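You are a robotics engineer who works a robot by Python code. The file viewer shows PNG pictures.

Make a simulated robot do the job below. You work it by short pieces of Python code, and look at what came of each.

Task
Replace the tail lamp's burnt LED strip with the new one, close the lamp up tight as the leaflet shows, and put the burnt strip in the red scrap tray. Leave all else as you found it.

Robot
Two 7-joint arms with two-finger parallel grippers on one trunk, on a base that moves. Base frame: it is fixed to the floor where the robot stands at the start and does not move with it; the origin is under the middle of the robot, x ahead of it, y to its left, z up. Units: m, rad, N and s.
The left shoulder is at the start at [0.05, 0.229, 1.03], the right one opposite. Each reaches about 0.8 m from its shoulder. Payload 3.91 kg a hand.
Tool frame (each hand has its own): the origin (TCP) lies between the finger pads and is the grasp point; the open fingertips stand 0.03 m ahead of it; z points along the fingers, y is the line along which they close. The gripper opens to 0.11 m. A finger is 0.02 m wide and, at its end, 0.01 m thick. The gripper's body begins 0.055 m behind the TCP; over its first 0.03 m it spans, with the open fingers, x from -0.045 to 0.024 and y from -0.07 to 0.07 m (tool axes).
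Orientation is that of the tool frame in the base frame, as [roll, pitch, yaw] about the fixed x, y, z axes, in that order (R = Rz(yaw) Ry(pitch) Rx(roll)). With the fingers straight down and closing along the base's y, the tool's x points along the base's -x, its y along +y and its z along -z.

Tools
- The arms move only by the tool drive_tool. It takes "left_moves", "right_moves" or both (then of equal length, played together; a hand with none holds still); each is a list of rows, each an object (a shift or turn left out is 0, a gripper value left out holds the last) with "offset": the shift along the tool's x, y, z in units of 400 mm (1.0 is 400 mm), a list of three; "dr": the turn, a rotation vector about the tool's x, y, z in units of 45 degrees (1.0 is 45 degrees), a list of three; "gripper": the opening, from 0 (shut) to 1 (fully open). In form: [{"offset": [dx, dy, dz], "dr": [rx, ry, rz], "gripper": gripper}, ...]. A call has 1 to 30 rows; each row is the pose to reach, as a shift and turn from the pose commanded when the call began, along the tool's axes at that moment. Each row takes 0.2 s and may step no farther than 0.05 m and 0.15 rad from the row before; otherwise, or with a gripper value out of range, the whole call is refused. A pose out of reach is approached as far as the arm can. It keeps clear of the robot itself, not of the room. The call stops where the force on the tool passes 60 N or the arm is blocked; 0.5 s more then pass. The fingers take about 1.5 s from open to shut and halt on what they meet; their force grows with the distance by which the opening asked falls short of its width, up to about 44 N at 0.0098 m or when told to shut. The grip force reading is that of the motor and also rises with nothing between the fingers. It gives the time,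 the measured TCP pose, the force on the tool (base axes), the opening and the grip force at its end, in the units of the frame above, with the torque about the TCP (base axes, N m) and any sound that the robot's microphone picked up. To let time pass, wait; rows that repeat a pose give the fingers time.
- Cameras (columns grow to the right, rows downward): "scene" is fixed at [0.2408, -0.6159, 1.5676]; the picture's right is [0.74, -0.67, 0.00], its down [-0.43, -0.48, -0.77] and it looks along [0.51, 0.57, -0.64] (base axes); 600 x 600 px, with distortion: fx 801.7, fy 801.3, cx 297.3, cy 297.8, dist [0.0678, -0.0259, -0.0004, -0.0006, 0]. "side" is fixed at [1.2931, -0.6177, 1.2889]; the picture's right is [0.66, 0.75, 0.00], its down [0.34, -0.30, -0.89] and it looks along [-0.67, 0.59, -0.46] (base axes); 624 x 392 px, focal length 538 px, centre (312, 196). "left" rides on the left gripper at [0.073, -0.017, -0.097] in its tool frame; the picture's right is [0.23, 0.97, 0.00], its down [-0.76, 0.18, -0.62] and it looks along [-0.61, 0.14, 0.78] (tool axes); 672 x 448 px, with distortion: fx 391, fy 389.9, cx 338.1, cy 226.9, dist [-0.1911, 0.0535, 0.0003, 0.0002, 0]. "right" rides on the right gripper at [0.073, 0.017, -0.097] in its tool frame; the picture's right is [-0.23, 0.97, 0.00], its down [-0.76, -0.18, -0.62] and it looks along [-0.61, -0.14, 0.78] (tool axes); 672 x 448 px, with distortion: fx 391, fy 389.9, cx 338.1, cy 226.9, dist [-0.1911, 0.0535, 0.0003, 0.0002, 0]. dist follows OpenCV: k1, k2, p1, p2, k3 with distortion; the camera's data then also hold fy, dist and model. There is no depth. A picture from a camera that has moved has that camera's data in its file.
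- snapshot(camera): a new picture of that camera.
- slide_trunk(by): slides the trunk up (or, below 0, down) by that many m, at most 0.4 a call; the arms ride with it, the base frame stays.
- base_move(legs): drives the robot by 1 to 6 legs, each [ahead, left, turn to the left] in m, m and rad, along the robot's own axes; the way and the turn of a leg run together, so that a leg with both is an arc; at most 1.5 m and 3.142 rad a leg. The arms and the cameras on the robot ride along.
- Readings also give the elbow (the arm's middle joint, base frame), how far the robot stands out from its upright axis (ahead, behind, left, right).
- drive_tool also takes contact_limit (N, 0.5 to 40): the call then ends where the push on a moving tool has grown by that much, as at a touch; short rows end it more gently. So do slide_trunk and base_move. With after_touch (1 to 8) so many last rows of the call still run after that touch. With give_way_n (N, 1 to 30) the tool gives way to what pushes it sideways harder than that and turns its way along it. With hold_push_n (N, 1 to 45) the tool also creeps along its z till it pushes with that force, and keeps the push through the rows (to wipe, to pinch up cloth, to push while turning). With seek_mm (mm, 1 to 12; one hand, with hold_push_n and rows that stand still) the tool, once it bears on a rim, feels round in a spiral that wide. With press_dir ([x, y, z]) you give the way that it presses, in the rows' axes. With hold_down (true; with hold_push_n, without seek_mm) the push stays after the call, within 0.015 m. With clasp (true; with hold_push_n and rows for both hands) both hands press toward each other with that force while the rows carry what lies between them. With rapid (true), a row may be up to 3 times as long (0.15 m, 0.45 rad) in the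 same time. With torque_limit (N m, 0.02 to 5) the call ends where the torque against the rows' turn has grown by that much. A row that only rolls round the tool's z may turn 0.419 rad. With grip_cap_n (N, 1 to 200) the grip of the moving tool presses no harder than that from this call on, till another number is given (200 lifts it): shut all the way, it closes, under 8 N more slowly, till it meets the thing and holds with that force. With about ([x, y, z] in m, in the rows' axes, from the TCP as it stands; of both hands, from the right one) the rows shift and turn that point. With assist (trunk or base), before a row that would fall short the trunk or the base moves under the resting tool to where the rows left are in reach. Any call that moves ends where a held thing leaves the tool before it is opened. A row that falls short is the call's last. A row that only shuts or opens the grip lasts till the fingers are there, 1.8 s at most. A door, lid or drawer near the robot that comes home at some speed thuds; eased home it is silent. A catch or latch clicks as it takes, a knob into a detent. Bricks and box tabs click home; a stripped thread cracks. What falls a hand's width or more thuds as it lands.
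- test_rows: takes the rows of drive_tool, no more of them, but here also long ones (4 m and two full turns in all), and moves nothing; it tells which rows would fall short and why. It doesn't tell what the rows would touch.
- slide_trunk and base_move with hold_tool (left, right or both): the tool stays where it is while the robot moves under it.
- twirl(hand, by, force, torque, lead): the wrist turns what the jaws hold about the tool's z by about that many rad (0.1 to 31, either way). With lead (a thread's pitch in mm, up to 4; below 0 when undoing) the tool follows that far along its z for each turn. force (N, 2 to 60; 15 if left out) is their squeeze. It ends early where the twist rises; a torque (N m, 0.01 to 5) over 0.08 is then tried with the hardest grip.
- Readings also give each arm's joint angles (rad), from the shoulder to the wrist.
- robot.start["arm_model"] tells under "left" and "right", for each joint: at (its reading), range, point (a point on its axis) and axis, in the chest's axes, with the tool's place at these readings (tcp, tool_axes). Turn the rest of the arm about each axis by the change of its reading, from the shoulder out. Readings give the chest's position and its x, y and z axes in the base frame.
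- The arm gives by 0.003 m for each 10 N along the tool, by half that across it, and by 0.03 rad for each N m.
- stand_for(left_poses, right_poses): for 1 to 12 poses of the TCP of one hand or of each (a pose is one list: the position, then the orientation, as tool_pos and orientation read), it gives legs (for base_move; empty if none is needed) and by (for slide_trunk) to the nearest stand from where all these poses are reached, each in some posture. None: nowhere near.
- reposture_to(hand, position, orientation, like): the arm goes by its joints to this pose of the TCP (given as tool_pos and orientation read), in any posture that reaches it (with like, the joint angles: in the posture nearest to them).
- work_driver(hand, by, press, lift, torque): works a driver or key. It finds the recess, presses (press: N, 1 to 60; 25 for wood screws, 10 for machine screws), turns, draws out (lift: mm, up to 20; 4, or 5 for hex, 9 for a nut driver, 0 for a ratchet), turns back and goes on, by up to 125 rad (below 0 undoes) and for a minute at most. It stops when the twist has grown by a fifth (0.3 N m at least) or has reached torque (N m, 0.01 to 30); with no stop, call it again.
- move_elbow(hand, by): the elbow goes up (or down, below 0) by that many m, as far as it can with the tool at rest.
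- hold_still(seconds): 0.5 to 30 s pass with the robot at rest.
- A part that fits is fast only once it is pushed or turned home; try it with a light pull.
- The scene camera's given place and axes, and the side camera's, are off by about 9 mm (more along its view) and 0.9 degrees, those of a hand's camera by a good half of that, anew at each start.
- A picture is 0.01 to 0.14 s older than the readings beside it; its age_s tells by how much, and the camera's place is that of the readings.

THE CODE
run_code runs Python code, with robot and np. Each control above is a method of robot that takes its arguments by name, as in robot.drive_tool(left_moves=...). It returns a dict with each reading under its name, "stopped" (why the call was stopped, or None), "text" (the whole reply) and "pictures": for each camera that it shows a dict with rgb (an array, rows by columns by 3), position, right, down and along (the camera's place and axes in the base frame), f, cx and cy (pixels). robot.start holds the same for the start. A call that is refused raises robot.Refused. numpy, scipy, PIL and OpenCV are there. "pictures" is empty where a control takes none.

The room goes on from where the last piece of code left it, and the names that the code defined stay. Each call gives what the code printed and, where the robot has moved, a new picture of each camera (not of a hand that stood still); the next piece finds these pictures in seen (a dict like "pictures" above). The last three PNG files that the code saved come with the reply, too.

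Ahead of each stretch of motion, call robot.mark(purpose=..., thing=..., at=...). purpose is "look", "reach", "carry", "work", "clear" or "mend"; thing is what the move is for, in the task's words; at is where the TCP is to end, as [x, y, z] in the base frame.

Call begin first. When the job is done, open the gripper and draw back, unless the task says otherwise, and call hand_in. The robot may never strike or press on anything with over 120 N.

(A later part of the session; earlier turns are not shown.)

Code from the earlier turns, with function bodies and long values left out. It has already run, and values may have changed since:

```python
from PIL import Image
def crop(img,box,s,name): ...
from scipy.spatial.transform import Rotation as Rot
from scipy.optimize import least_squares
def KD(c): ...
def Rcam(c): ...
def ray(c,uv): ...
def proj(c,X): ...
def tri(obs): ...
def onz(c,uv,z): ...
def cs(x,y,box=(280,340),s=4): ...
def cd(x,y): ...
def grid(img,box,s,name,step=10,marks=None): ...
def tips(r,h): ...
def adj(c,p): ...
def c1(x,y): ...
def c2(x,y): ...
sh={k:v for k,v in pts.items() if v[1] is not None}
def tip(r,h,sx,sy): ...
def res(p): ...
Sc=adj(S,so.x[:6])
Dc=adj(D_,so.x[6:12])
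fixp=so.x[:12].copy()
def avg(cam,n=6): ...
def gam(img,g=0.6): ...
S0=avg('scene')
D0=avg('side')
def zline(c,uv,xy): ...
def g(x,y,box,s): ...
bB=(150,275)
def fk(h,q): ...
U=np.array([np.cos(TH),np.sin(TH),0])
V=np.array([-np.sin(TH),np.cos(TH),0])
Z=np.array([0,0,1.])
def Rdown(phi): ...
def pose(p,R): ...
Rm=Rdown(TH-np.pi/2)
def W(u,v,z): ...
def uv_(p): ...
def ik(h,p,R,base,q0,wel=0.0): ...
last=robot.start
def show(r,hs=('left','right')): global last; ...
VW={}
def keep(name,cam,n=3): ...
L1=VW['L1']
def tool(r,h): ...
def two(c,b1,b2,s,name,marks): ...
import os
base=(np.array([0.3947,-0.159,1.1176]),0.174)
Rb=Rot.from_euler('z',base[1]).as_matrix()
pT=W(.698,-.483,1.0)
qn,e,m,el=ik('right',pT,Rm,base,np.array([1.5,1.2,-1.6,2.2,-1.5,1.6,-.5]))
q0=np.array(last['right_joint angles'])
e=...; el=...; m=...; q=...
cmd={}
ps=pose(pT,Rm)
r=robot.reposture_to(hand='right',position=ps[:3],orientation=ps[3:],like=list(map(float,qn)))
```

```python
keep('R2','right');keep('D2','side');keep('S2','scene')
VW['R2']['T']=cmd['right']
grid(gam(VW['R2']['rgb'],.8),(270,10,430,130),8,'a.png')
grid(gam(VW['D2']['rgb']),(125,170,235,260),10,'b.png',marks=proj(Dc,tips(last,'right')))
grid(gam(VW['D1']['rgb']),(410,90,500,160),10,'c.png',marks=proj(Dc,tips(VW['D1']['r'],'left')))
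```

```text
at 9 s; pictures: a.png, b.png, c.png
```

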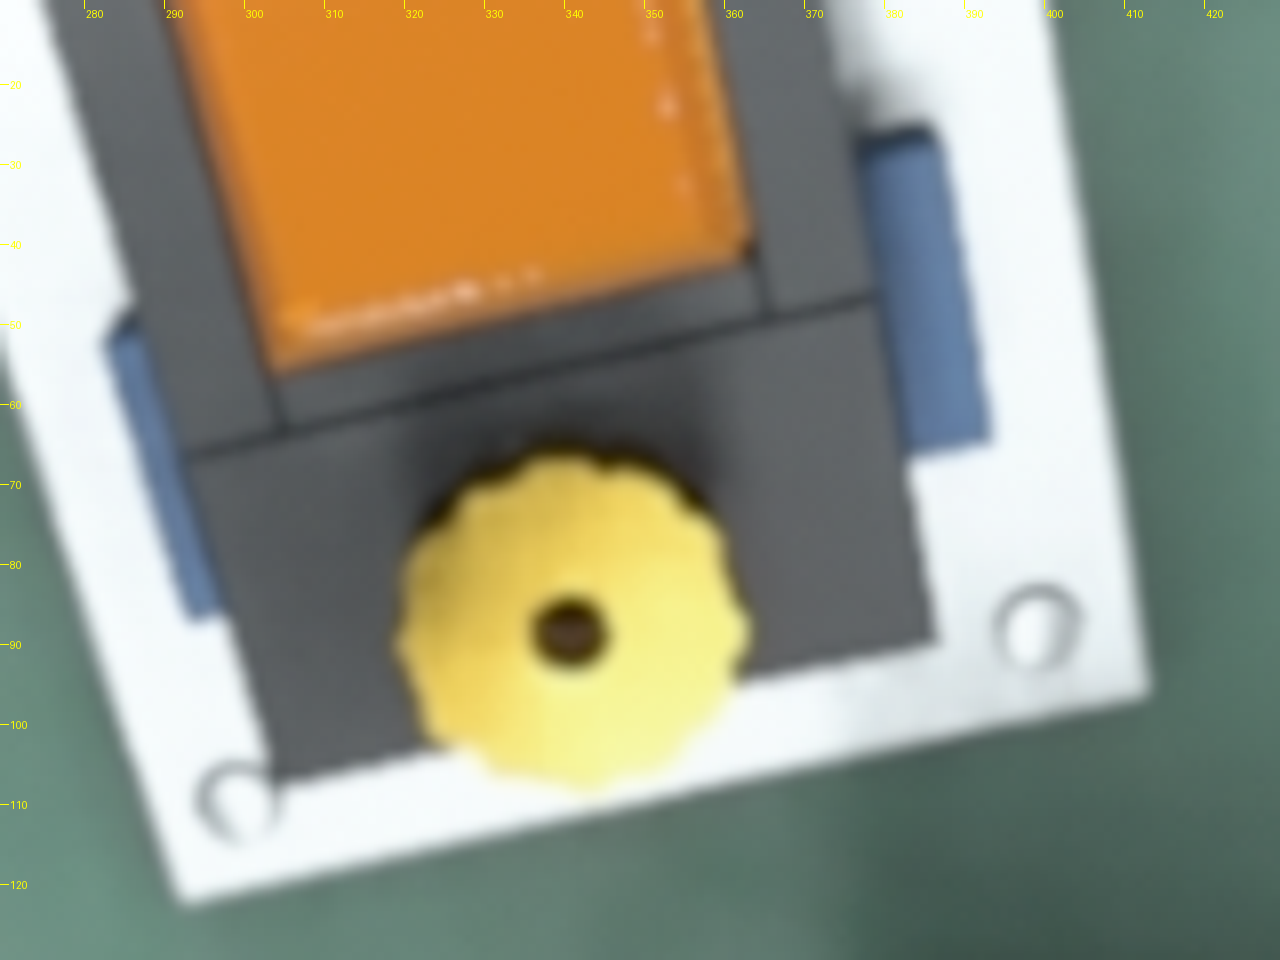

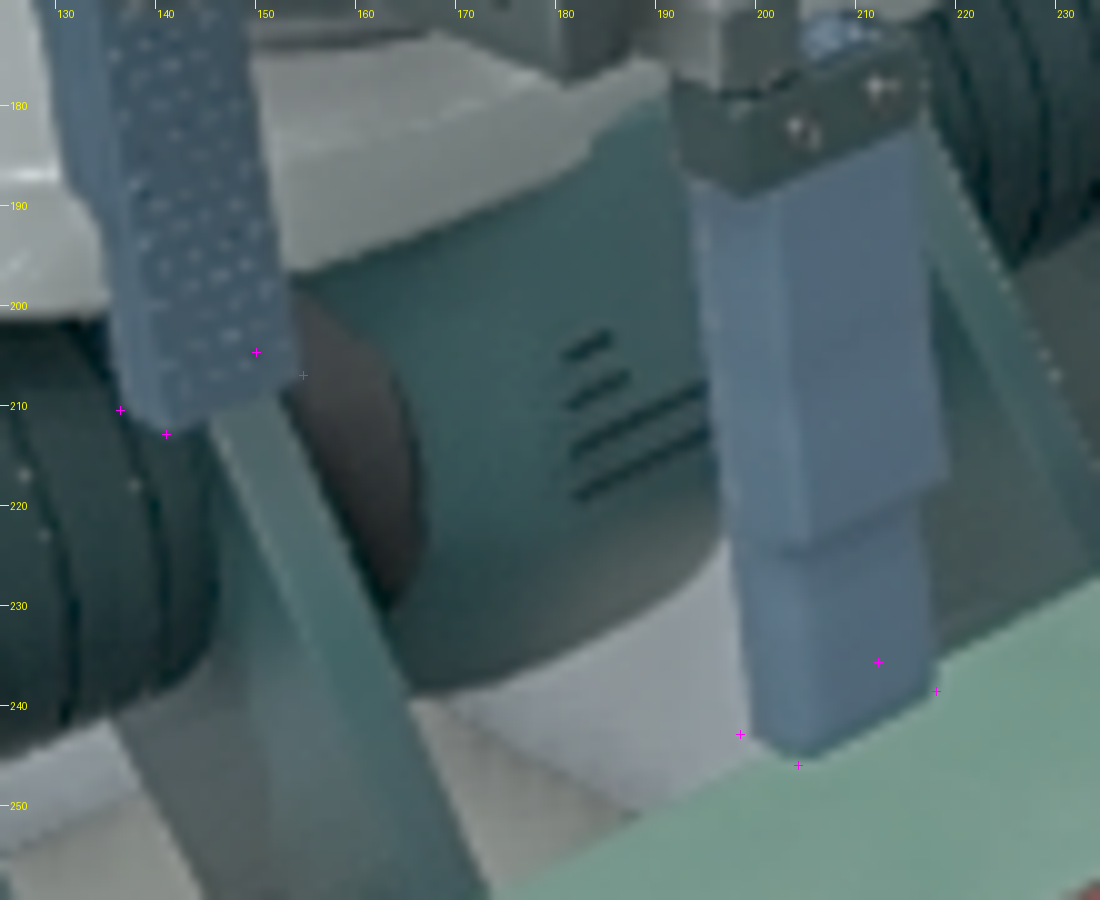

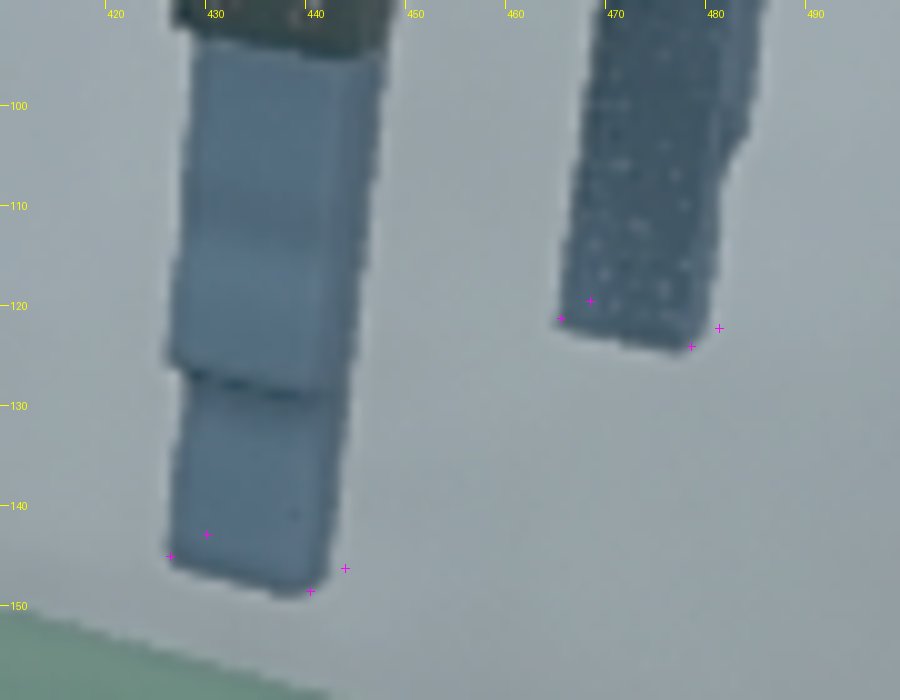

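```python
def mkR(r,d,a):
    M=np.array([r,d,a],float).T;U_,_,V_=np.linalg.svd(M);return U_@V_
MOUNT={}
for h,ns in(('left',['L0','L1']),('right',['R0','R1','R2'])):
    Rs=Rot.from_matrix([tool(VW[n]['r'],h)[1].T@Rcam(VW[n]) for n in ns]).mean().as_matrix()
    MOUNT[h]=(np.array([0.073,-0.017 if h=='left' else 0.017,-0.097]),Rs)
def est_tool(c):
    h=c['cam'];p,R=tool(c['r'],h);R2=Rcam(c)@MOUNT[h][1].T;Rm_=Rot.from_matrix([R,R2]).mean().as_matrix()
    p2=c['position']-Rm_@MOUNT[h][0];return (p+p2)/2,Rm_
CAL={k:np.zeros(6) for k in('scene','side','left','right')};CAL['scene']=fixp[:6].copy();CAL['side']=fixp[6:].copy()
def camat(c,cal=None,T=None):
    h=c['cam'];cal=CAL[h] if cal is None else cal
    if h in MOUNT:
        p,R=T if T is not None else c.get('Tf',c.get('T') or est_tool(c))
        d={k:v for k,v in c.items() if k in('f','fy','cx','cy','dist','rgb','cam')}
        d['position']=p+R@MOUNT[h][0];d['right'],d['down'],d['along']=(R@MOUNT[h][1]).T
        return adj(d,cal)
    return adj(c,cal)
def blob(img,uv,rad,ch=None):
    x,y=int(round(uv[0])),int(round(uv[1]));R_=int(np.ceil(rad))+1
    for it in range(3):
        yy,xx=np.mgrid[y-R_:y+R_+1,x-R_:x+R_+1];pa=img[y-R_:y+R_+1,x-R_:x+R_+1].astype(float)
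        a=pa.mean(2) if ch is None else pa[...,ch];d=np.hypot(xx-uv[0],yy-uv[1])
        ring=(d>rad-1)&(d<=rad+.5);A=np.c_[np.ones(ring.sum()),xx[ring]-x,yy[ring]-y];co=np.linalg.lstsq(A,a[ring],rcond=None)[0]
        bg=co[0]+co[1]*(xx-x)+co[2]*(yy-y);w=np.abs(bg-a)*(d<=rad);m=w.max();w=np.clip((w-.2*m)/(.5*m),0,1)
        uv=np.array([(w*xx).sum(),(w*yy).sum()])/w.sum();x,y=int(round(uv[0])),int(round(uv[1]))
    return uv
OBS=[]  # view, point, uv, sigma
def ob(v,n,uv,s=.4): OBS.append((v,n,np.array(uv,float),s))
for k,(a,b) in sh.items():
    if k in('nutL','nutR','holeL','holeR'):
        ob('S0',k,blob(S0['rgb'],a,4.5 if 'nut' in k else 4),.2);ob('D0',k,blob(D0['rgb'],b,3.6 if 'nut' in k else 3.2),.2)
    elif k not in('red1','red6'): ob('S0',k,a,.6);ob('D0',k,b,.6)
ob('L1','holeR',blob(L1['rgb'],(343,23.5),8),.2);ob('L1','holeL',blob(L1['rgb'],(563,97),6.5),.2)
bl=lambda x,y:cs(x,y,(310,0),4)
ob('L1','s farR',bl(51,184),.6);ob('L1','s nearL',bl(1104,324),.6);ob('L1','s farL',bl(1009,489),.6)
# LEDs: row n (near) / f (far), 0..8 from left (+v) to right
ledS={'n':[(263,199),(316,228),(371,256),(475,311),(531,341),(588,371),(696,428),(756,459),(816,491)],'f':[(317,161),(371,189),(426,218),(529,271),(585,300),(642,330),(751,386),(810,417),(870,448)]}
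ledL={'n':[(932,317),(874,294),(815,271),(697,229),(632,205),(565,182),(433,138),(362,116),(287,95)],'f':[(896,387),(838,366),(779,345),(663,304),(599,282),(533,261),(404,219),(333,199),(261,178)]}
ledD={'n':[(679,204),(643,233),(606,263),(538,319),(500,352),(460,385),(385,448),(342,483),(300,519)],'f':[(762,231),(728,260),(691,291),(623,350),(585,382),(546,414),(475,481),(432,517),(388,553)]}
for row in'nf':
    for i in range(9):
        ob('S0',f'led{row}{i}',blob(S0['rgb'],c1(*ledS[row][i]),3.8,2),.25);ob('L1',f'led{row}{i}',blob(L1['rgb'],bl(*ledL[row][i]),6.5,2),.25);ob('D0',f'led{row}{i}',blob(D0['rgb'],c2(*ledD[row][i]),2.6,2),.4)
br=lambda x,y:cs(x,y,(270,10),8)
ob('R2','nutR',blob(VW['R2']['rgb'],br(570,633),9),.2);ob('R2','bezel farR',br(941,644),.5);ob('R2','plate farR',br(1152,694),.7)
ob('R2','screw farR',br(1038,628),.7);ob('R2','screw nearR',br(238,802),.7);ob('R2','bezel nearR',br(277,787),1.)
ob('R1','screw farR',cs(803,89,(170,0),4),.7);ob('R1','plate farR',cs(775,132,(170,0),4),.7)
TIP=[] # view, hand, sx, sy, uv, sigma
for v,h,sx,sy,uv in [('L1','left',1,-1,(189.8,119.7)),('L1','left',-1,-1,(188.7,166)),('L1','left',1,1,(480,182.7)),('L1','left',-1,1,(461.5,220)),
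 ('R1','right',1,-1,(203.5,178.5)),('R1','right',-1,-1,(222.5,215)),('R1','right',1,1,(486,117)),('R1','right',-1,1,(487.3,162)),
 ('S0','left',1,1,(43.5,297.3)),('S0','left',-1,1,(57.9,290.3)),('D0','left',1,1,(331.4,113)),('D0','left',-1,1,(338,115.3)),('D0','left',-1,-1,(296.3,127.3)),('D0','right',-1,-1,(35,101)),
 ('S1','left',1,1,(311.8,150.5)),('S1','left',-1,1,(320.7,144.7)),('S1','left',1,-1,(384.3,179)),('D1','left',1,1,(464.9,122)),('D1','left',-1,1,(477.8,124.8)),
 ('D2','right',-1,-1,(141.6,212.6)),('D2','right',1,-1,(154.3,206.8)),('D2','right',-1,1,(199.5,242.4))]: TIP.append((v,h,sx,sy,np.array(uv),.7))
PTS={}
PRI=[lambda X:(X['nutL'][2]-X['nutR'][2])/.0003,lambda X:(X['holeL'][2]-X['holeR'][2])/.0003,lambda X:(X['screw farR'][2]-X['screw nearR'][2])/.0003,lambda X:(X['bezel farR'][2]-X['bezel nearR'][2])/.0003]
PRI+=[(lambda X,a=a:(X['ledn%d'%a][2]-X['ledf%d'%a][2])/.0003) for a in range(9)]
TIPG=np.array([0.0095,0.03,0.0])
def BA(verbose=True):
    global TIPG
    names=sorted({o[1] for o in OBS});hv=sorted({o[0] for o in OBS if VW[o[0]]['cam'] in MOUNT});cams=list(CAL)
    for n in names:
        if n not in PTS: PTS[n]=tri([(camat(VW[o[0]]),o[2]) for o in OBS if o[1]==n])[0]
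    T0={v:(VW[v].get('T') or est_tool(VW[v])) for v in hv}
    byv={}
    for o in OBS: byv.setdefault(o[0],[]).append(o)
    def unpack(p):
        cal={c:p[6*i:6*i+6] for i,c in enumerate(cams)};tg=p[24:27];d=p[27:27+6*len(hv)].reshape(-1,6)
        T={v:(T0[v][0]+d[i,:3],Rot.from_rotvec(d[i,3:]).as_matrix()@T0[v][1]) for i,v in enumerate(hv)}
        return cal,tg,d,T,dict(zip(names,p[27+6*len(hv):].reshape(-1,3)))
    def f(p,rep=False):
        cal,tg,d,T,X=unpack(p);o=[]
        for v,L in byv.items():
            c=camat(VW[v],cal[VW[v]['cam']],T.get(v));e=proj(c,np.array([X[l[1]] for l in L]))-np.array([l[2] for l in L])
            o.append((e/np.array([l[3] for l in L])[:,None]).ravel())
            if rep: print(v,'rms',np.sqrt((e**2).mean()).round(2),[(l[1],np.round(x,1)) for l,x in zip(L,e) if np.abs(x).max()>2.5*l[3]])
        for v,h,sx,sy,uv,s in TIP:
            c=VW[v];pp,R=tool(c['r'],h);w=c['r'][h+'_width']/2
            cc=camat(c,cal[c['cam']],(pp,R) if c['cam']==h else None)
            e=proj(cc,pp+R@np.array([sx*tg[0],sy*(w+tg[2]),tg[1]]))-uv;o.append(e/s)
            if rep and np.abs(e).max()>1.2: print('tip',v,h,sx,sy,e)
        for c in cams: o.append(cal[c]/(np.array([.005,.005,.008,.009,.009,.009])*(.55 if c in MOUNT else 1)))
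        o.append((tg-[.0095,.03,0])/[.001,.0005,.0003]);o.append((d/np.array([.0005]*3+[.0015]*3)).ravel());o.append(np.array([g(X) for g in PRI]))
        return np.concatenate(o)
    p0=np.r_[np.concatenate([CAL[c] for c in cams]),TIPG,np.zeros(6*len(hv)),np.concatenate([PTS[n] for n in names])]
    s=least_squares(f,p0,x_scale=1e-3,loss='soft_l1',f_scale=2,max_nfev=12)
    cal,TIPG,d,T,X=unpack(s.x);CAL.update(cal);PTS.update(X)
    for v in hv: VW[v]['Tf']=T[v]
    if verbose:
        f(s.x,True);print('cost',s.cost,'tip',TIPG)
        for c in cams: print(c,CAL[c])
BA()
for k in PTS:
    print(k,uv_(PTS[k]))
```

```text
S0 rms 0.17 []
D0 rms 0.2 [('holeL', array([0. , 0.7]))]
L1 rms 0.06 []
R2 rms 0.52 [('nutR', array([-0.7, -0.1]))]
R1 rms 1.15 []
tip R1 right 1 -1 [-1.9449 -1.5529]
tip R1 right -1 -1 [-2.2066 -0.8029]
tip S1 left 1 1 [ 1.2705 -0.8104]
cost 59.8463734925155 tip [0.0095 0.0304 0.0002]
scene [ 0.0013  0.0082  0.0048 -0.0112 -0.0007 -0.0037]
side [-0.0015 -0.0015  0.0032  0.0036 -0.0041  0.005 ]
left [ 0.0006 -0.0004  0.001   0.0008  0.0014 -0.0015]
right [-0.0018  0.0016 -0.002  -0.0009  0.0001  0.0013]
bezel farR [ 0.7256 -0.4976  0.8548]
bezel nearR [ 0.6709 -0.4969  0.8549]
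holeL [0.8601 0.0807 0.8129]
holeR [ 0.859  -0.1348  0.8127]
ledf0 [0.8692 0.0515 0.8125]
ledf1 [0.869  0.0354 0.8126]
ledf2 [0.8688 0.0191 0.8129]
ledf3 [ 0.8687 -0.0107  0.813 ]
ledf4 [ 0.8686 -0.0268  0.8131]
ledf5 [ 0.8684 -0.0428  0.813 ]
ledf6 [ 0.8683 -0.0727  0.8129]
ledf7 [ 0.8682 -0.0887  0.8131]
ledf8 [ 0.8681 -0.1047  0.8131]
ledn0 [0.8511 0.0516 0.8125]
ledn1 [0.8511 0.0355 0.8126]
ledn2 [0.8508 0.0193 0.8129]
ledn3 [ 0.8507 -0.0106  0.813 ]
ledn4 [ 0.8506 -0.0267  0.8131]
ledn5 [ 0.8505 -0.0427  0.813 ]
ledn6 [ 0.8503 -0.0726  0.8129]
ledn7 [ 0.8502 -0.0886  0.8131]
ledn8 [ 0.8502 -0.1046  0.813 ]
nutL [ 0.699  -0.2682  0.8736]
nutR [ 0.6979 -0.4839  0.8738]
plate farR [ 0.7466 -0.5249  0.8065]
s farL [0.8827 0.0933 0.8128]
s farR [ 0.881  -0.1469  0.8122]
s nearL [0.8381 0.0933 0.8129]
s nearR [ 0.8368 -0.147   0.8121]
screw farR [ 0.737  -0.5156  0.8074]
screw nearR [ 0.6582 -0.5152  0.8074]
at 9 s; pictures: none, as the robot has not moved
```

```python
def onplane(c,uv,n,d):
    r_=ray(c,uv);return c['position']+r_*(d-np.dot(c['position'],n))/np.dot(r_,n)
R2c=camat(VW['R2']);Dc=camat(VW['D0']);Sc=camat(VW['S0'])
for uv in[(272,376),(752,262),(178,0),(703,0)]: print('lens',uv_(onz(R2c,br(*uv),0.860)))
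for uv in[(350,394),(440,347),(600,254)]: print('lens top side',uv_(onplane(Dc,cd(*uv),U,0.698-0.0175)))
for uv in[(400,178),(780,392)]: print('lens top scene',uv_(onplane(Sc,cs(*uv),U,0.698+0.0175)))
for uv in[(395,640),(752,630)]: print('nut',uv_(onz(R2c,br(*uv),0.8738)))
for uv in[(532,633),(609,633)]: print('hole',uv_(onz(R2c,br(*uv),0.8738)))
# heights on the nut's side facing the side camera
n=PTS['nutR'];d=Dc['position'][:2]-n[:2];d/=np.linalg.norm(d)
for nm,uv,rad in[('nut top',(415,250),.0133),('nut bot',(425,348),.0133),('washer bot',(435,386),.011)]: print(nm,zline(Dc,g(*uv,bB,12),n[:2]+d*rad))
R1c=camat(VW['R1']);
for uv in[(406,385)]: pass
b3=lambda x,y:cs(x,y,(170,0),4)
print('tray corner near-left rim',tri([(R1c,b3(950,632)),(R2c,(607,30))]))
print('box top corner',tri([(R1c,b3(570,82)),(R2c,(385,218)),(Dc,(128,312))]))
```

```text
lens [ 0.6802 -0.4637  0.86  ]
lens [ 0.7168 -0.4636  0.86  ]
lens [ 0.681  -0.4357  0.86  ]
lens [ 0.7172 -0.4444  0.86  ]
lens top side [ 0.6805 -0.4454  0.8619]
lens top side [ 0.6805 -0.4138  0.8603]
lens top side [ 0.6805 -0.3523  0.8603]
lens top scene [ 0.7155 -0.3065  0.8617]
lens top scene [ 0.7155 -0.4338  0.8625]
nut [ 0.6857 -0.4816  0.8738]
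nut [ 0.7114 -0.4868  0.8738]
hole [ 0.6956 -0.4834  0.8738]
hole [ 0.7011 -0.4847  0.8738]
nut top [ 0.7745 -0.3798  0.8746]
nut bot [ 0.7743 -0.3801  0.8619]
washer bot [ 0.7724 -0.3787  0.8551]
tray corner near-left rim (array([ 0.9719, -0.356 ,  0.8055]), [array([-0.9, -2.8]), array([ 5.6, -0.9])])
box top corner (array([ 0.7856, -0.4556,  0.8956]), [array([1.3, 0.4]), array([-0.5,  0.7]), array([-0.6,  0.4])])
at 9 s; pictures: none, as the robot has not moved
```

```python
from scipy.spatial.transform import Slerp
from scipy.interpolate import PchipInterpolator
def path(h,wps,grip=None,vmax=0.042,wmax=0.13,n=None,g_at=(0,1),minrows=2):
    """wps: list of (p,R or None). Smooth path from the commanded pose; returns list of (p,R,g)."""
    p0,R0=cmd[h];Ps=[p0];Rs=[R0]
    for p,R in wps: Ps.append(np.array(p,float));Rs.append(Rs[-1] if R is None else R)
    Ps=np.array(Ps);rv=np.array([Rot.from_matrix(R@R0.T).as_rotvec() for R in Rs])
    seg=np.maximum(np.maximum(np.linalg.norm(np.diff(Ps,axis=0),axis=1)/vmax,np.linalg.norm(np.diff(rv,axis=0),axis=1)/wmax),1e-3)
    s=np.r_[0,np.cumsum(seg)];B=np.array([U,V,Z])
    f=PchipInterpolator(s,np.c_[Ps@B.T,rv]) if len(s)>2 else (lambda x:np.array([np.interp(x,s,c) for c in np.c_[Ps@B.T,rv].T]).T)
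    ss=np.linspace(0,s[-1],400);Q=f(ss)
    dl=np.maximum(np.maximum(np.linalg.norm(np.diff(Q[:,:3],axis=0),axis=1)/vmax,np.linalg.norm(np.diff(Q[:,3:],axis=0),axis=1)/wmax),1e-9);L=np.r_[0,np.cumsum(dl)]
    N=n or max(minrows,int(np.ceil(L[-1]+2)) if L[-1]>1.0 else minrows)
    ramp=min(2.0,N/2);t=np.linspace(0,N,N*20+1);vel=np.clip(np.minimum(t,N-t)/ramp,0,1);d=np.r_[0,np.cumsum((vel[1:]+vel[:-1])/2)];d=d/d[-1]*L[-1]
    Q=f(np.interp(d[20::20],L,ss));out=[]
    g0=GR[h]
    for i,q in enumerate(Q):
        gg=None
        if grip is not None:
            a=np.clip(((i+1)/N-g_at[0])/max(g_at[1]-g_at[0],1e-6),0,1);gg=g0+(grip/0.11-g0)*a
        out.append((q[:3]@B,Rot.from_rotvec(q[3:]).as_matrix()@R0,gg))
    return out
def rows_of(h,pl):
    p0,R0=cmd[h];rows=[]
    for p,R,gg in pl:
        d={'offset':list(map(float,R0.T@(p-p0)/0.4)),'dr':list(map(float,Rot.from_matrix(R0.T@R).as_rotvec()/(np.pi/4)))}
        if gg is not None:d['gripper']=float(np.clip(gg,0,1))
        rows.append(d)
    return rows
GR={'left':1.,'right':1.}
def play(plans,test=False,**kw):
    N=max(len(p) for p in plans.values())
    plans={h:p+[p[-1]]*(N-len(p)) for h,p in plans.items()}
    a={h+'_moves':rows_of(h,p) for h,p in plans.items()}
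    if test:
        r=robot.test_rows(**a);print(r['text']);return r
    r=robot.drive_tool(**a,**kw)
    for h,p in plans.items():
        if r['stopped'] is None: cmd[h]=(p[-1][0].copy(),p[-1][1].copy())
        else: cmd[h]=(tool(r,h)[0],p[-1][1].copy());print('STOPPED: cmd from reading')
        if p[-1][2] is not None: GR[h]=p[-1][2]
    show(r,tuple(plans));
    for h in plans: print(h,'cmd',uv_(cmd[h][0]))
    return r
tgt=W(.698,-.4838,.8958)
r=play({'right':path('right',[(tgt,None)],grip=0.04,vmax=.025,g_at=(0,.6))})
```

```text
t 10.4 stopped None
right uvz [ 0.697  -0.4838  0.897 ] rot [0.001  0.0026 0.0016] w 0.0399 g 0.1 F [ 0.9  0.6 -0.9] T [ 0.01  0.04 -0.02] q [1.037, 1.264, -1.197, 2.302, -1.775, 1.571, -0.539]
right joints allow a turn about the tool's z of: [3.491, -2.443] | robot x, y, heading: [0.3958, -0.1613, 0.171] | chest position: [0.3948, -0.1591, 1.1427]
right cmd [ 0.698  -0.4838  0.8958]
at 10 s; pictures: scene, right, side
```

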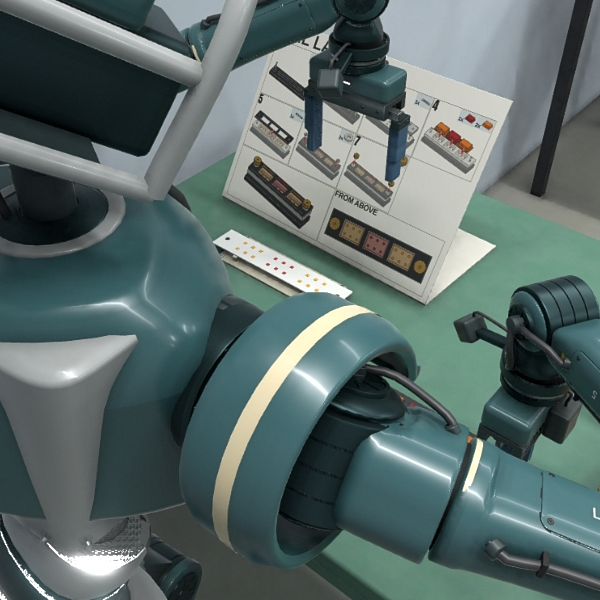

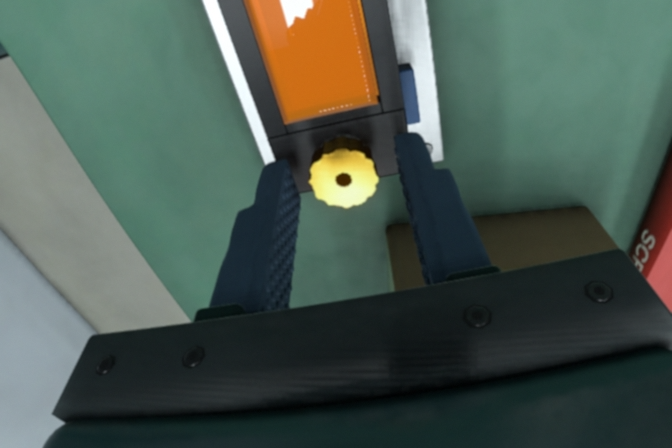

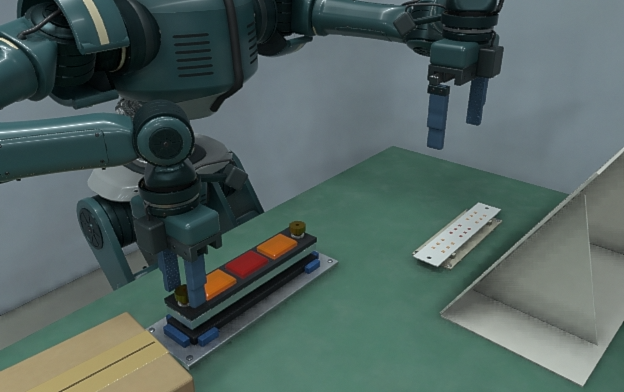

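```python
keep('R3','right');keep('D3','side')
c=VW['R3'];print(uv_(est_tool(c)[0]))
ob('R3','nutR',blob(c['rgb'],(343.5,179.5),13),.2)
def circ(p,r,n=16): return np.array([p+r*np.array([np.cos(a),np.sin(a),0]) for a in np.linspace(0,2*np.pi,n,endpoint=False)])
def tips2(r,h,T=None):
    p,R=T or tool(r,h);w=r[h+'_width']/2+TIPG[2]
    return np.array([p+R@np.array([sx*TIPG[0],sy*w,TIPG[1]]) for sy in(-1,1) for sx in(-1,1)])
T=est_tool(c)
grid(gam(c['rgb'],.6),(250,100,450,230),6,'a.png',marks=proj(camat(c),np.r_[tips2(last,'right',T),circ(PTS['nutR'],.0132),[PTS['nutR']]]))
grid(gam(VW['D3']['rgb']),(150,255,230,325),12,'b.png',marks=proj(Dc,tips2(last,'right',T)))
X_=onz(camat(c),OBS[-1][2],0.8738);print(uv_(X_),T[1].T@(X_-T[0]))
```

```text
[ 0.6977 -0.4842  0.8964]
[ 0.6976 -0.4844  0.8738] [-0.0002 -0.0001  0.0226]
at 10 s; pictures: a.png, b.png
```

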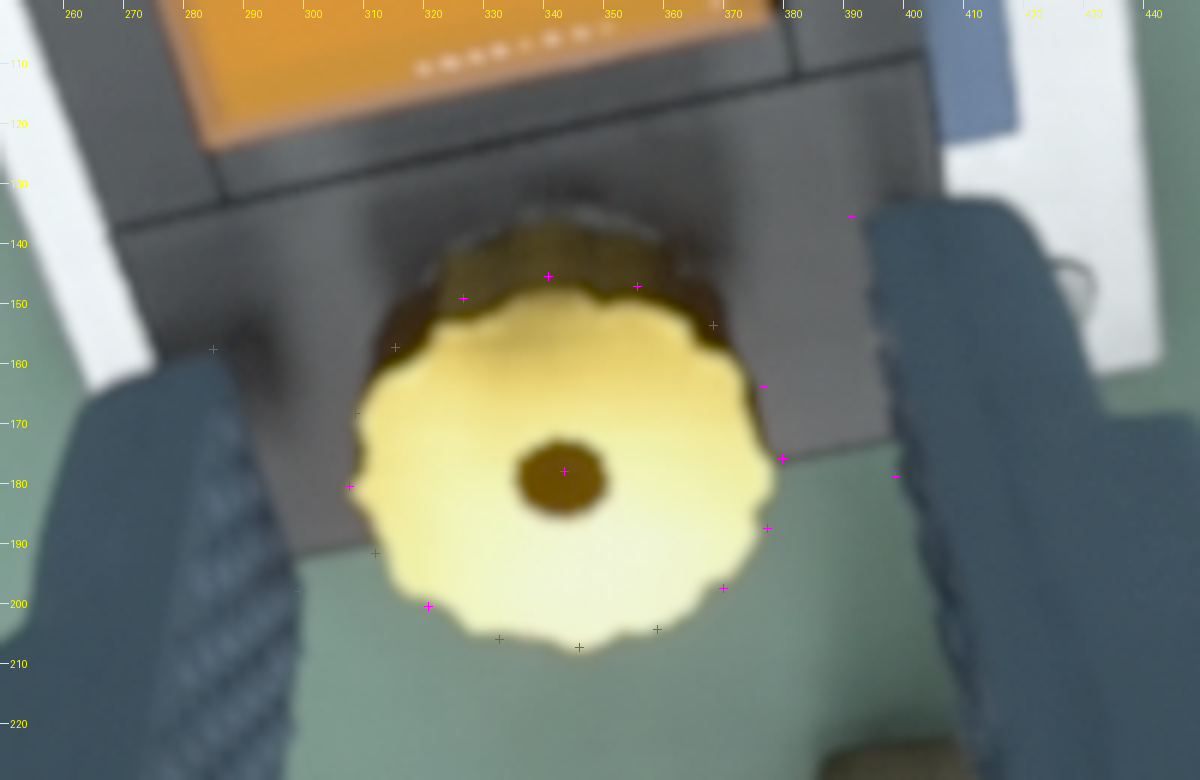

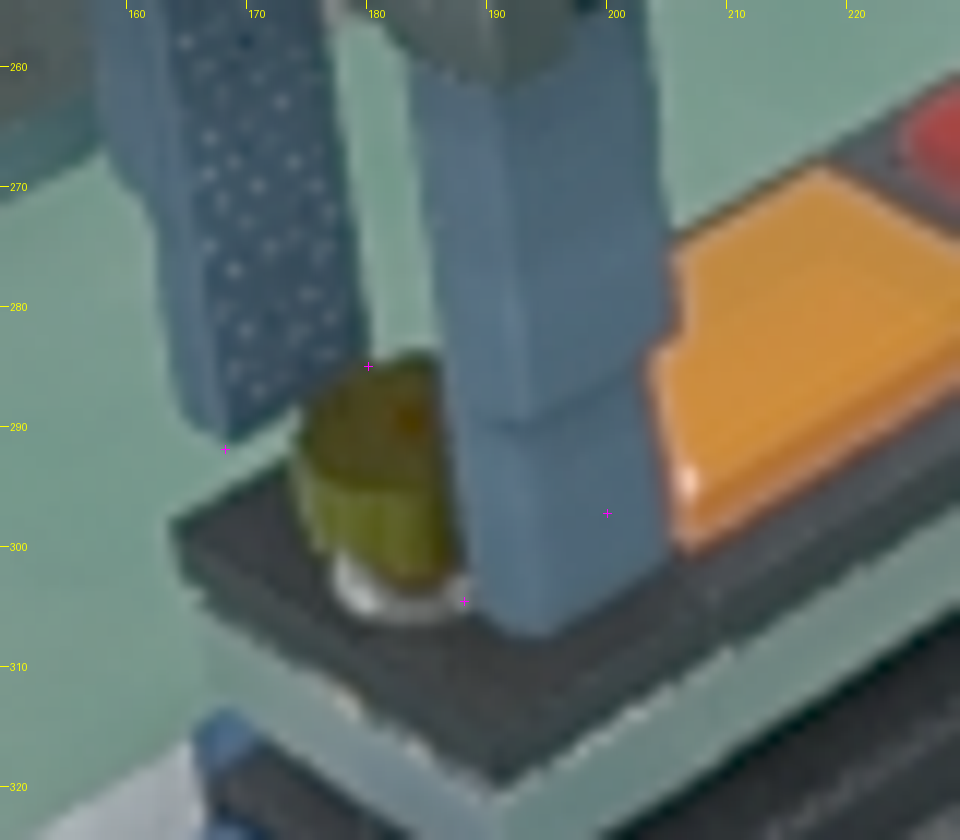

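```python
robot.mark(purpose='work',thing="tail lamp's right thumb nut",at=list(map(float,W(.698,-.4838,.901))))
r=robot.twirl(hand='right',by=-31,force=20,torque=1.0,lead=-1.0);show(r,('right',));print(r['text'])
```

```text
t 82.4 stopped None
right uvz [ 0.6967 -0.4857  0.9   ] rot [-0.0016  0.0107  2.0918] w 0.0382 g 0.0 F [-0.5 -0.4 -0.4] T [-0.03  0.    0.  ] q [0.794, 1.216, -0.911, 2.309, -1.81, 1.682, -2.642]
robot x, y, heading: [0.3958, -0.1613, 0.171] | chest position: [0.3947, -0.1591, 1.1427] | fingers rolled: -17.802 | strokes: 7
t: 82.4
left_tool_pos: [0.8886, -0.0026, 1.0559]
left_orientation: [3.142, 0.0, -2.966]
left_ft_force: [0.1, -1.2, -0.1]
left_mean force: [0.4, 0.21, 0.11]
left_wrist_torque: [-0.01, -0.02, 0.02]
left_width: 0.1098
left_grasp_force: 0.0
left_joint angles: [1.48, 0.264, -1.079, 1.351, 1.368, -2.004, 1.021]
left_elbow: [0.6931, 0.1894, 1.1227]
right_tool_pos: [0.7617, -0.3757, 0.9]
right_orientation: [-3.136, -0.007, -2.47]
right_ft_force: [-0.4, -0.5, -0.4]
right_mean force: [0.18, -0.14, 0.05]
right_wrist_torque: [-0.03, 0.0, 0.0]
right_width: 0.0382
right_grasp_force: 0.0
right_joint angles: [0.794, 1.216, -0.911, 2.309, -1.81, 1.682, -2.642]
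right_elbow: [0.6305, -0.6405, 1.0626]
trunk travel left (down, up): [-0.361, 0.142]
robot x, y, heading: [0.3958, -0.1613, 0.171]
stands out: [0.56, 0.295, 0.365, 0.582]
chest position: [0.3947, -0.1591, 1.1427]
chest axes: [[0.9849, 0.1729, 0.0], [-0.1729, 0.9849, 0.0], [0.0, 0.0, 1.0]]
fingers rolled: -17.802
strokes: 7
at 82 s; pictures: scene, right, side
```

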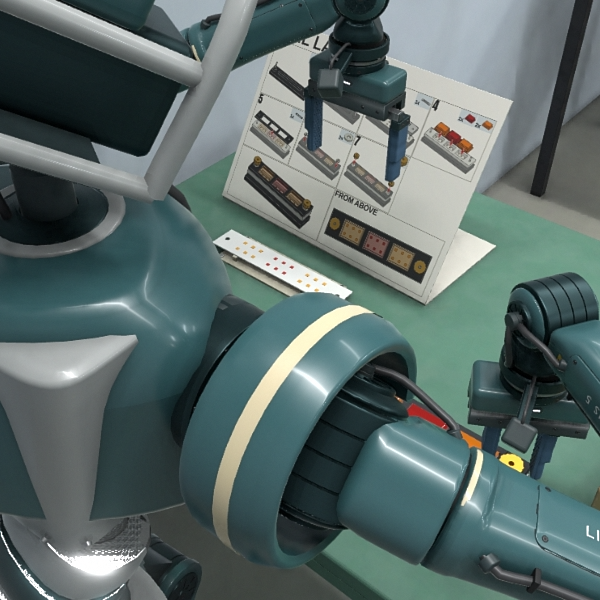

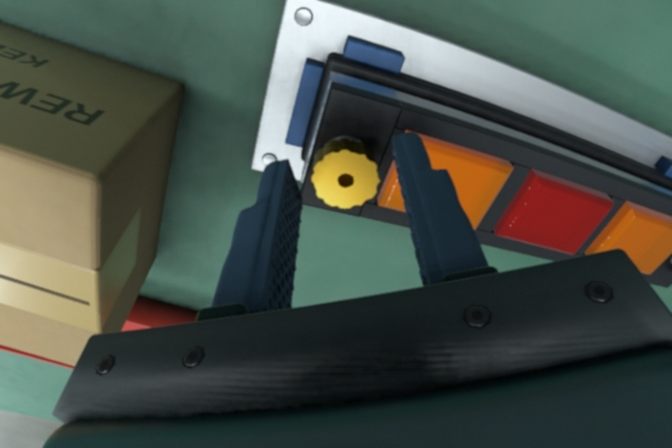

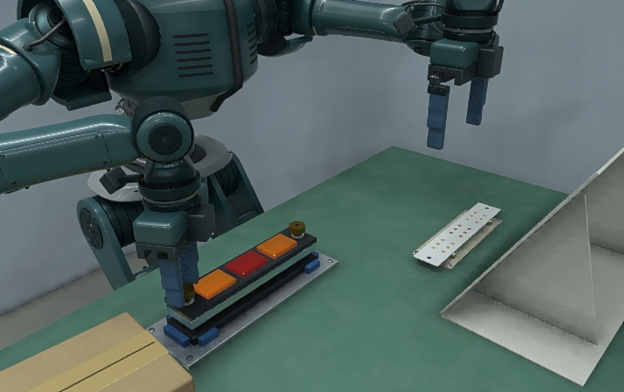

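```python
keep('R4','right');keep('D4','side');keep('S4','scene')
c=VW['R4'];T=est_tool(c);print(uv_(T[0]))
a=blob(c['rgb'],(345,180),13);b=blob(VW['S4']['rgb'],(511,463),4.5);print(a,b,blob(S0['rgb'],(510,464.5),4.5))
print(uv_(zline(camat(c),a,PTS['nutR'][:2])),uv_(zline(Sc,b,PTS['nutR'][:2])))
grid(gam(c['rgb'],.6),(250,100,450,230),6,'a.png')
grid(gam(VW['D4']['rgb']),(150,255,230,325),12,'b.png')
```

```text
[ 0.6973 -0.4853  0.8997]
[345.2774 180.1379] [510.8625 463.1483] [510.0594 464.7202]
[ 0.6981 -0.4844  0.8761] [ 0.6981 -0.4844  0.8767]
at 82 s; pictures: a.png, b.png
```

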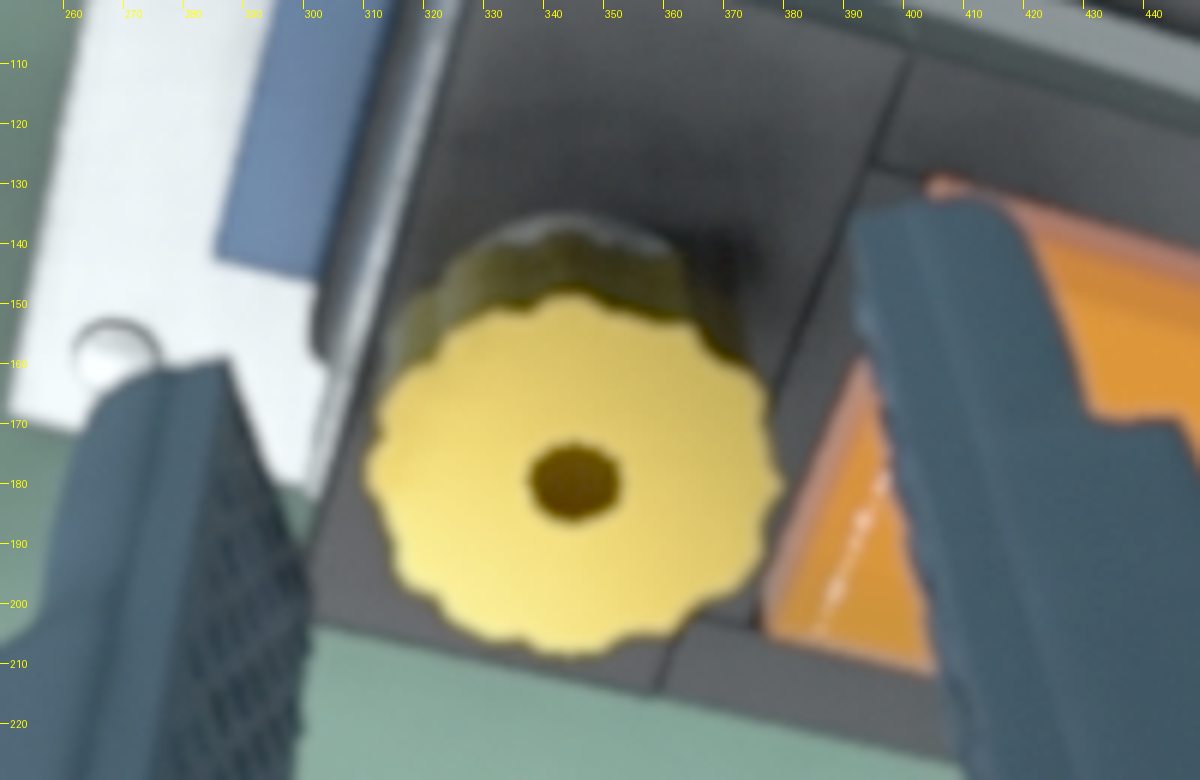

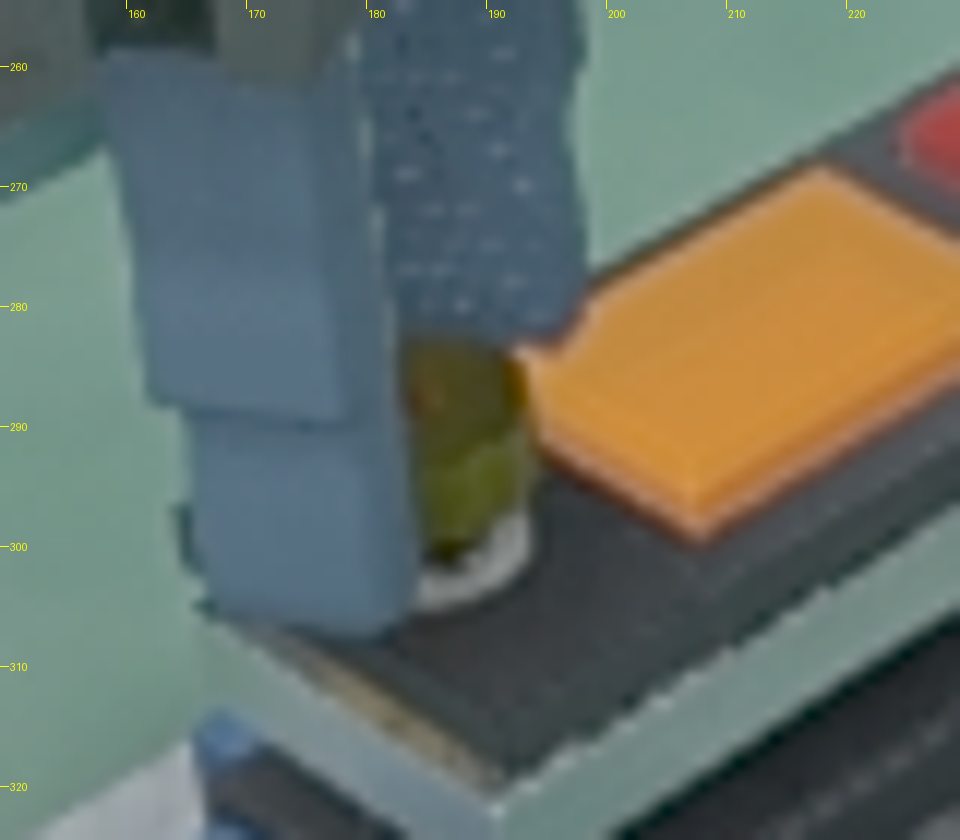

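```python
r=robot.twirl(hand='right',by=-31,force=15,lead=-1.0);show(r,('right',))
```

```text
t 159.5 stopped None
right uvz [ 0.6969 -0.485   0.902 ] rot [-0.0205  0.0061 -0.6353] w 0.0373 g 0.3 F [-0.3 -0.5  0.2] T [ 0.03  0.01 -0.04] q [0.653, 1.147, -0.73, 2.306, -1.843, 1.791, 0.068]
robot x, y, heading: [0.3958, -0.1613, 0.171] | chest position: [0.3947, -0.1591, 1.1427] | fingers rolled: -14.015 | strokes: 7
at 160 s; pictures: scene, right, side
```

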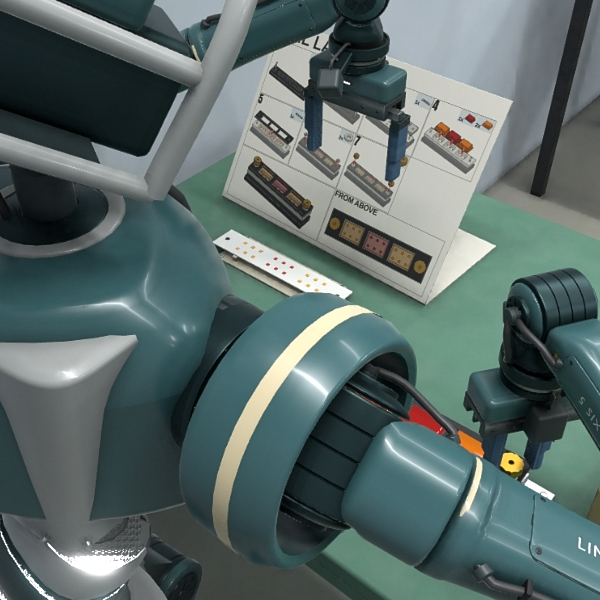

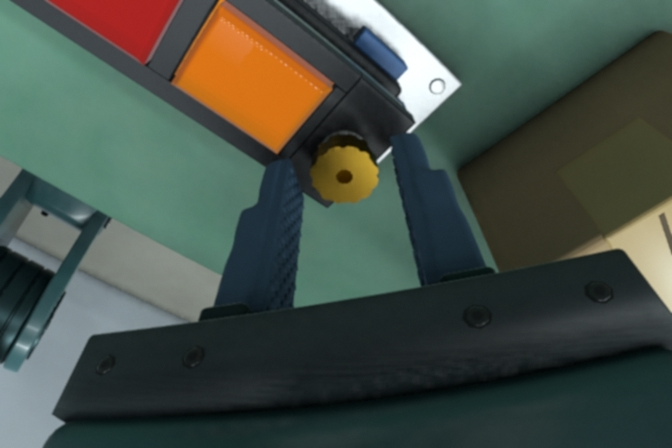

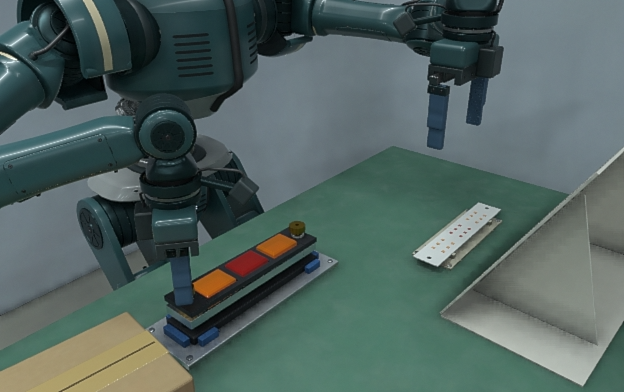

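```python
print(r['text'])
keep('R5','right');keep('D5','side');keep('S5','scene')
c=VW['R5'];T=est_tool(c);print(uv_(T[0]))
a=blob(c['rgb'],(344.5,177),13);b=blob(VW['S5']['rgb'],(511,462),4.5);print(a,b)
print(uv_(zline(camat(c),a,PTS['nutR'][:2])),uv_(zline(Sc,b,PTS['nutR'][:2])))
grid(gam(c['rgb'],.6),(250,100,450,230),6,'a.png')
grid(gam(VW['S5']['rgb']),(470,425,560,505),12,'b.png')
```

```text
t: 159.5
left_tool_pos: [0.8886, -0.0026, 1.0559]
left_orientation: [3.142, 0.0, -2.966]
left_ft_force: [0.0, -0.6, 0.7]
left_mean force: [0.04, 0.06, 0.31]
left_wrist_torque: [-0.02, 0.01, 0.01]
left_width: 0.1098
left_grasp_force: 0.0
left_joint angles: [1.48, 0.264, -1.079, 1.351, 1.368, -2.004, 1.021]
left_elbow: [0.6931, 0.1894, 1.1227]
right_tool_pos: [0.7618, -0.375, 0.902]
right_orientation: [3.141, 0.021, 1.086]
right_ft_force: [-0.2, -0.5, 0.2]
right_mean force: [0.0, 0.02, -0.27]
right_wrist_torque: [0.03, 0.01, -0.04]
right_width: 0.0373
right_grasp_force: 0.3
right_joint angles: [0.653, 1.147, -0.73, 2.306, -1.843, 1.791, 0.068]
right_elbow: [0.6277, -0.6311, 1.0363]
trunk travel left (down, up): [-0.361, 0.142]
robot x, y, heading: [0.3958, -0.1613, 0.171]
stands out: [0.56, 0.295, 0.365, 0.576]
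chest position: [0.3947, -0.1591, 1.1427]
chest axes: [[0.9849, 0.1729, 0.0], [-0.1729, 0.9849, 0.0], [0.0, 0.0, 1.0]]
fingers rolled: -14.015
strokes: 7
[ 0.6967 -0.4849  0.9023]
[344.164  176.3761] [510.7868 461.8174]
[ 0.6982 -0.4842  0.8811] [ 0.6979 -0.484   0.8787]
at 160 s; pictures: a.png, b.png
```

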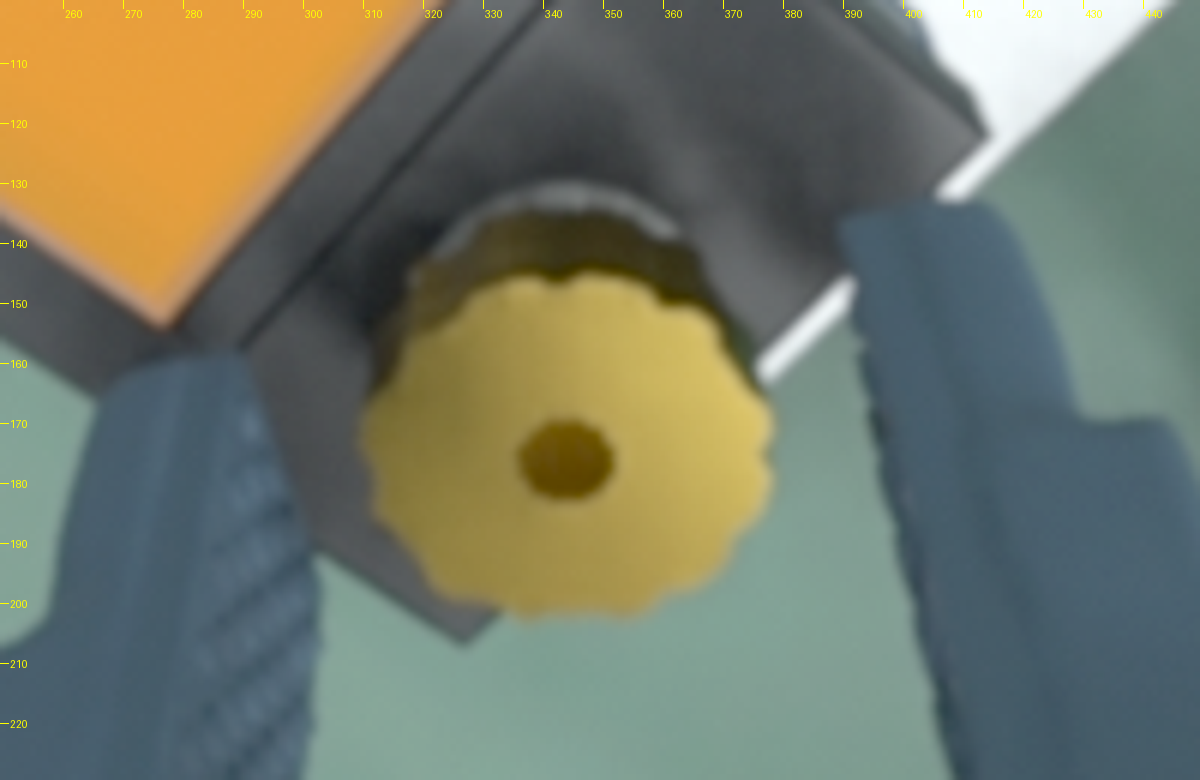

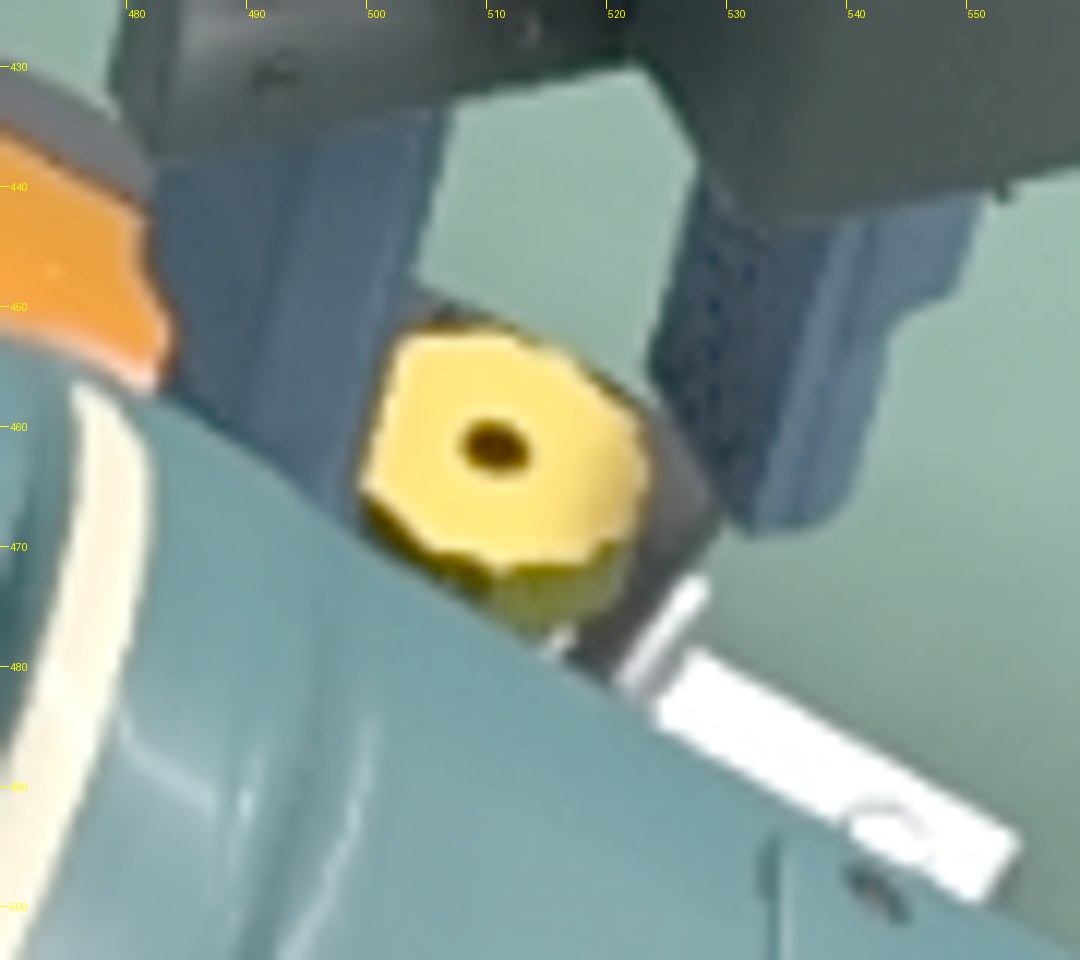

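```python
def yaw_of(R): return np.arctan2(-R[1,0],-R[0,0])
cmd['right']=T;GR['right']=0.0373/0.11
r=play({'right':path('right',[(W(.698,-.484,.9008),Rdown(yaw_of(T[1])))],minrows=1)})
r=robot.twirl(hand='right',by=-31,force=15,lead=-1.0);show(r,('right',))
```

```text
t 160.0 stopped None
right uvz [ 0.6997 -0.4836  0.9013] rot [-0.003   0.0038 -0.6364] w 0.0373 g 0.1 F [ 0.2 -0.4 -0.2] T [-0.04 -0.01 -0.02] q [0.642, 1.155, -0.723, 2.304, -1.841, 1.765, 0.059]
right joints allow a turn about the tool's z of: [2.967, -2.967] | robot x, y, heading: [0.3958, -0.1613, 0.171] | chest position: [0.3947, -0.1592, 1.1427]
right cmd [ 0.698  -0.484   0.9008]
t 241.6 stopped None
right uvz [ 0.6977 -0.4854  0.9059] rot [0.0115 0.0011 1.0576] w 0.0392 g 0.1 F [ 0.5 -0.2 -0.3] T [ 0.02 -0.   -0.01] q [0.719, 1.201, -0.803, 2.309, -1.799, 1.716, -1.627]
robot x, y, heading: [0.3958, -0.1613, 0.171] | chest position: [0.3947, -0.1591, 1.1427] | fingers rolled: -15.289 | strokes: 10
at 242 s; pictures: scene, right, side
```

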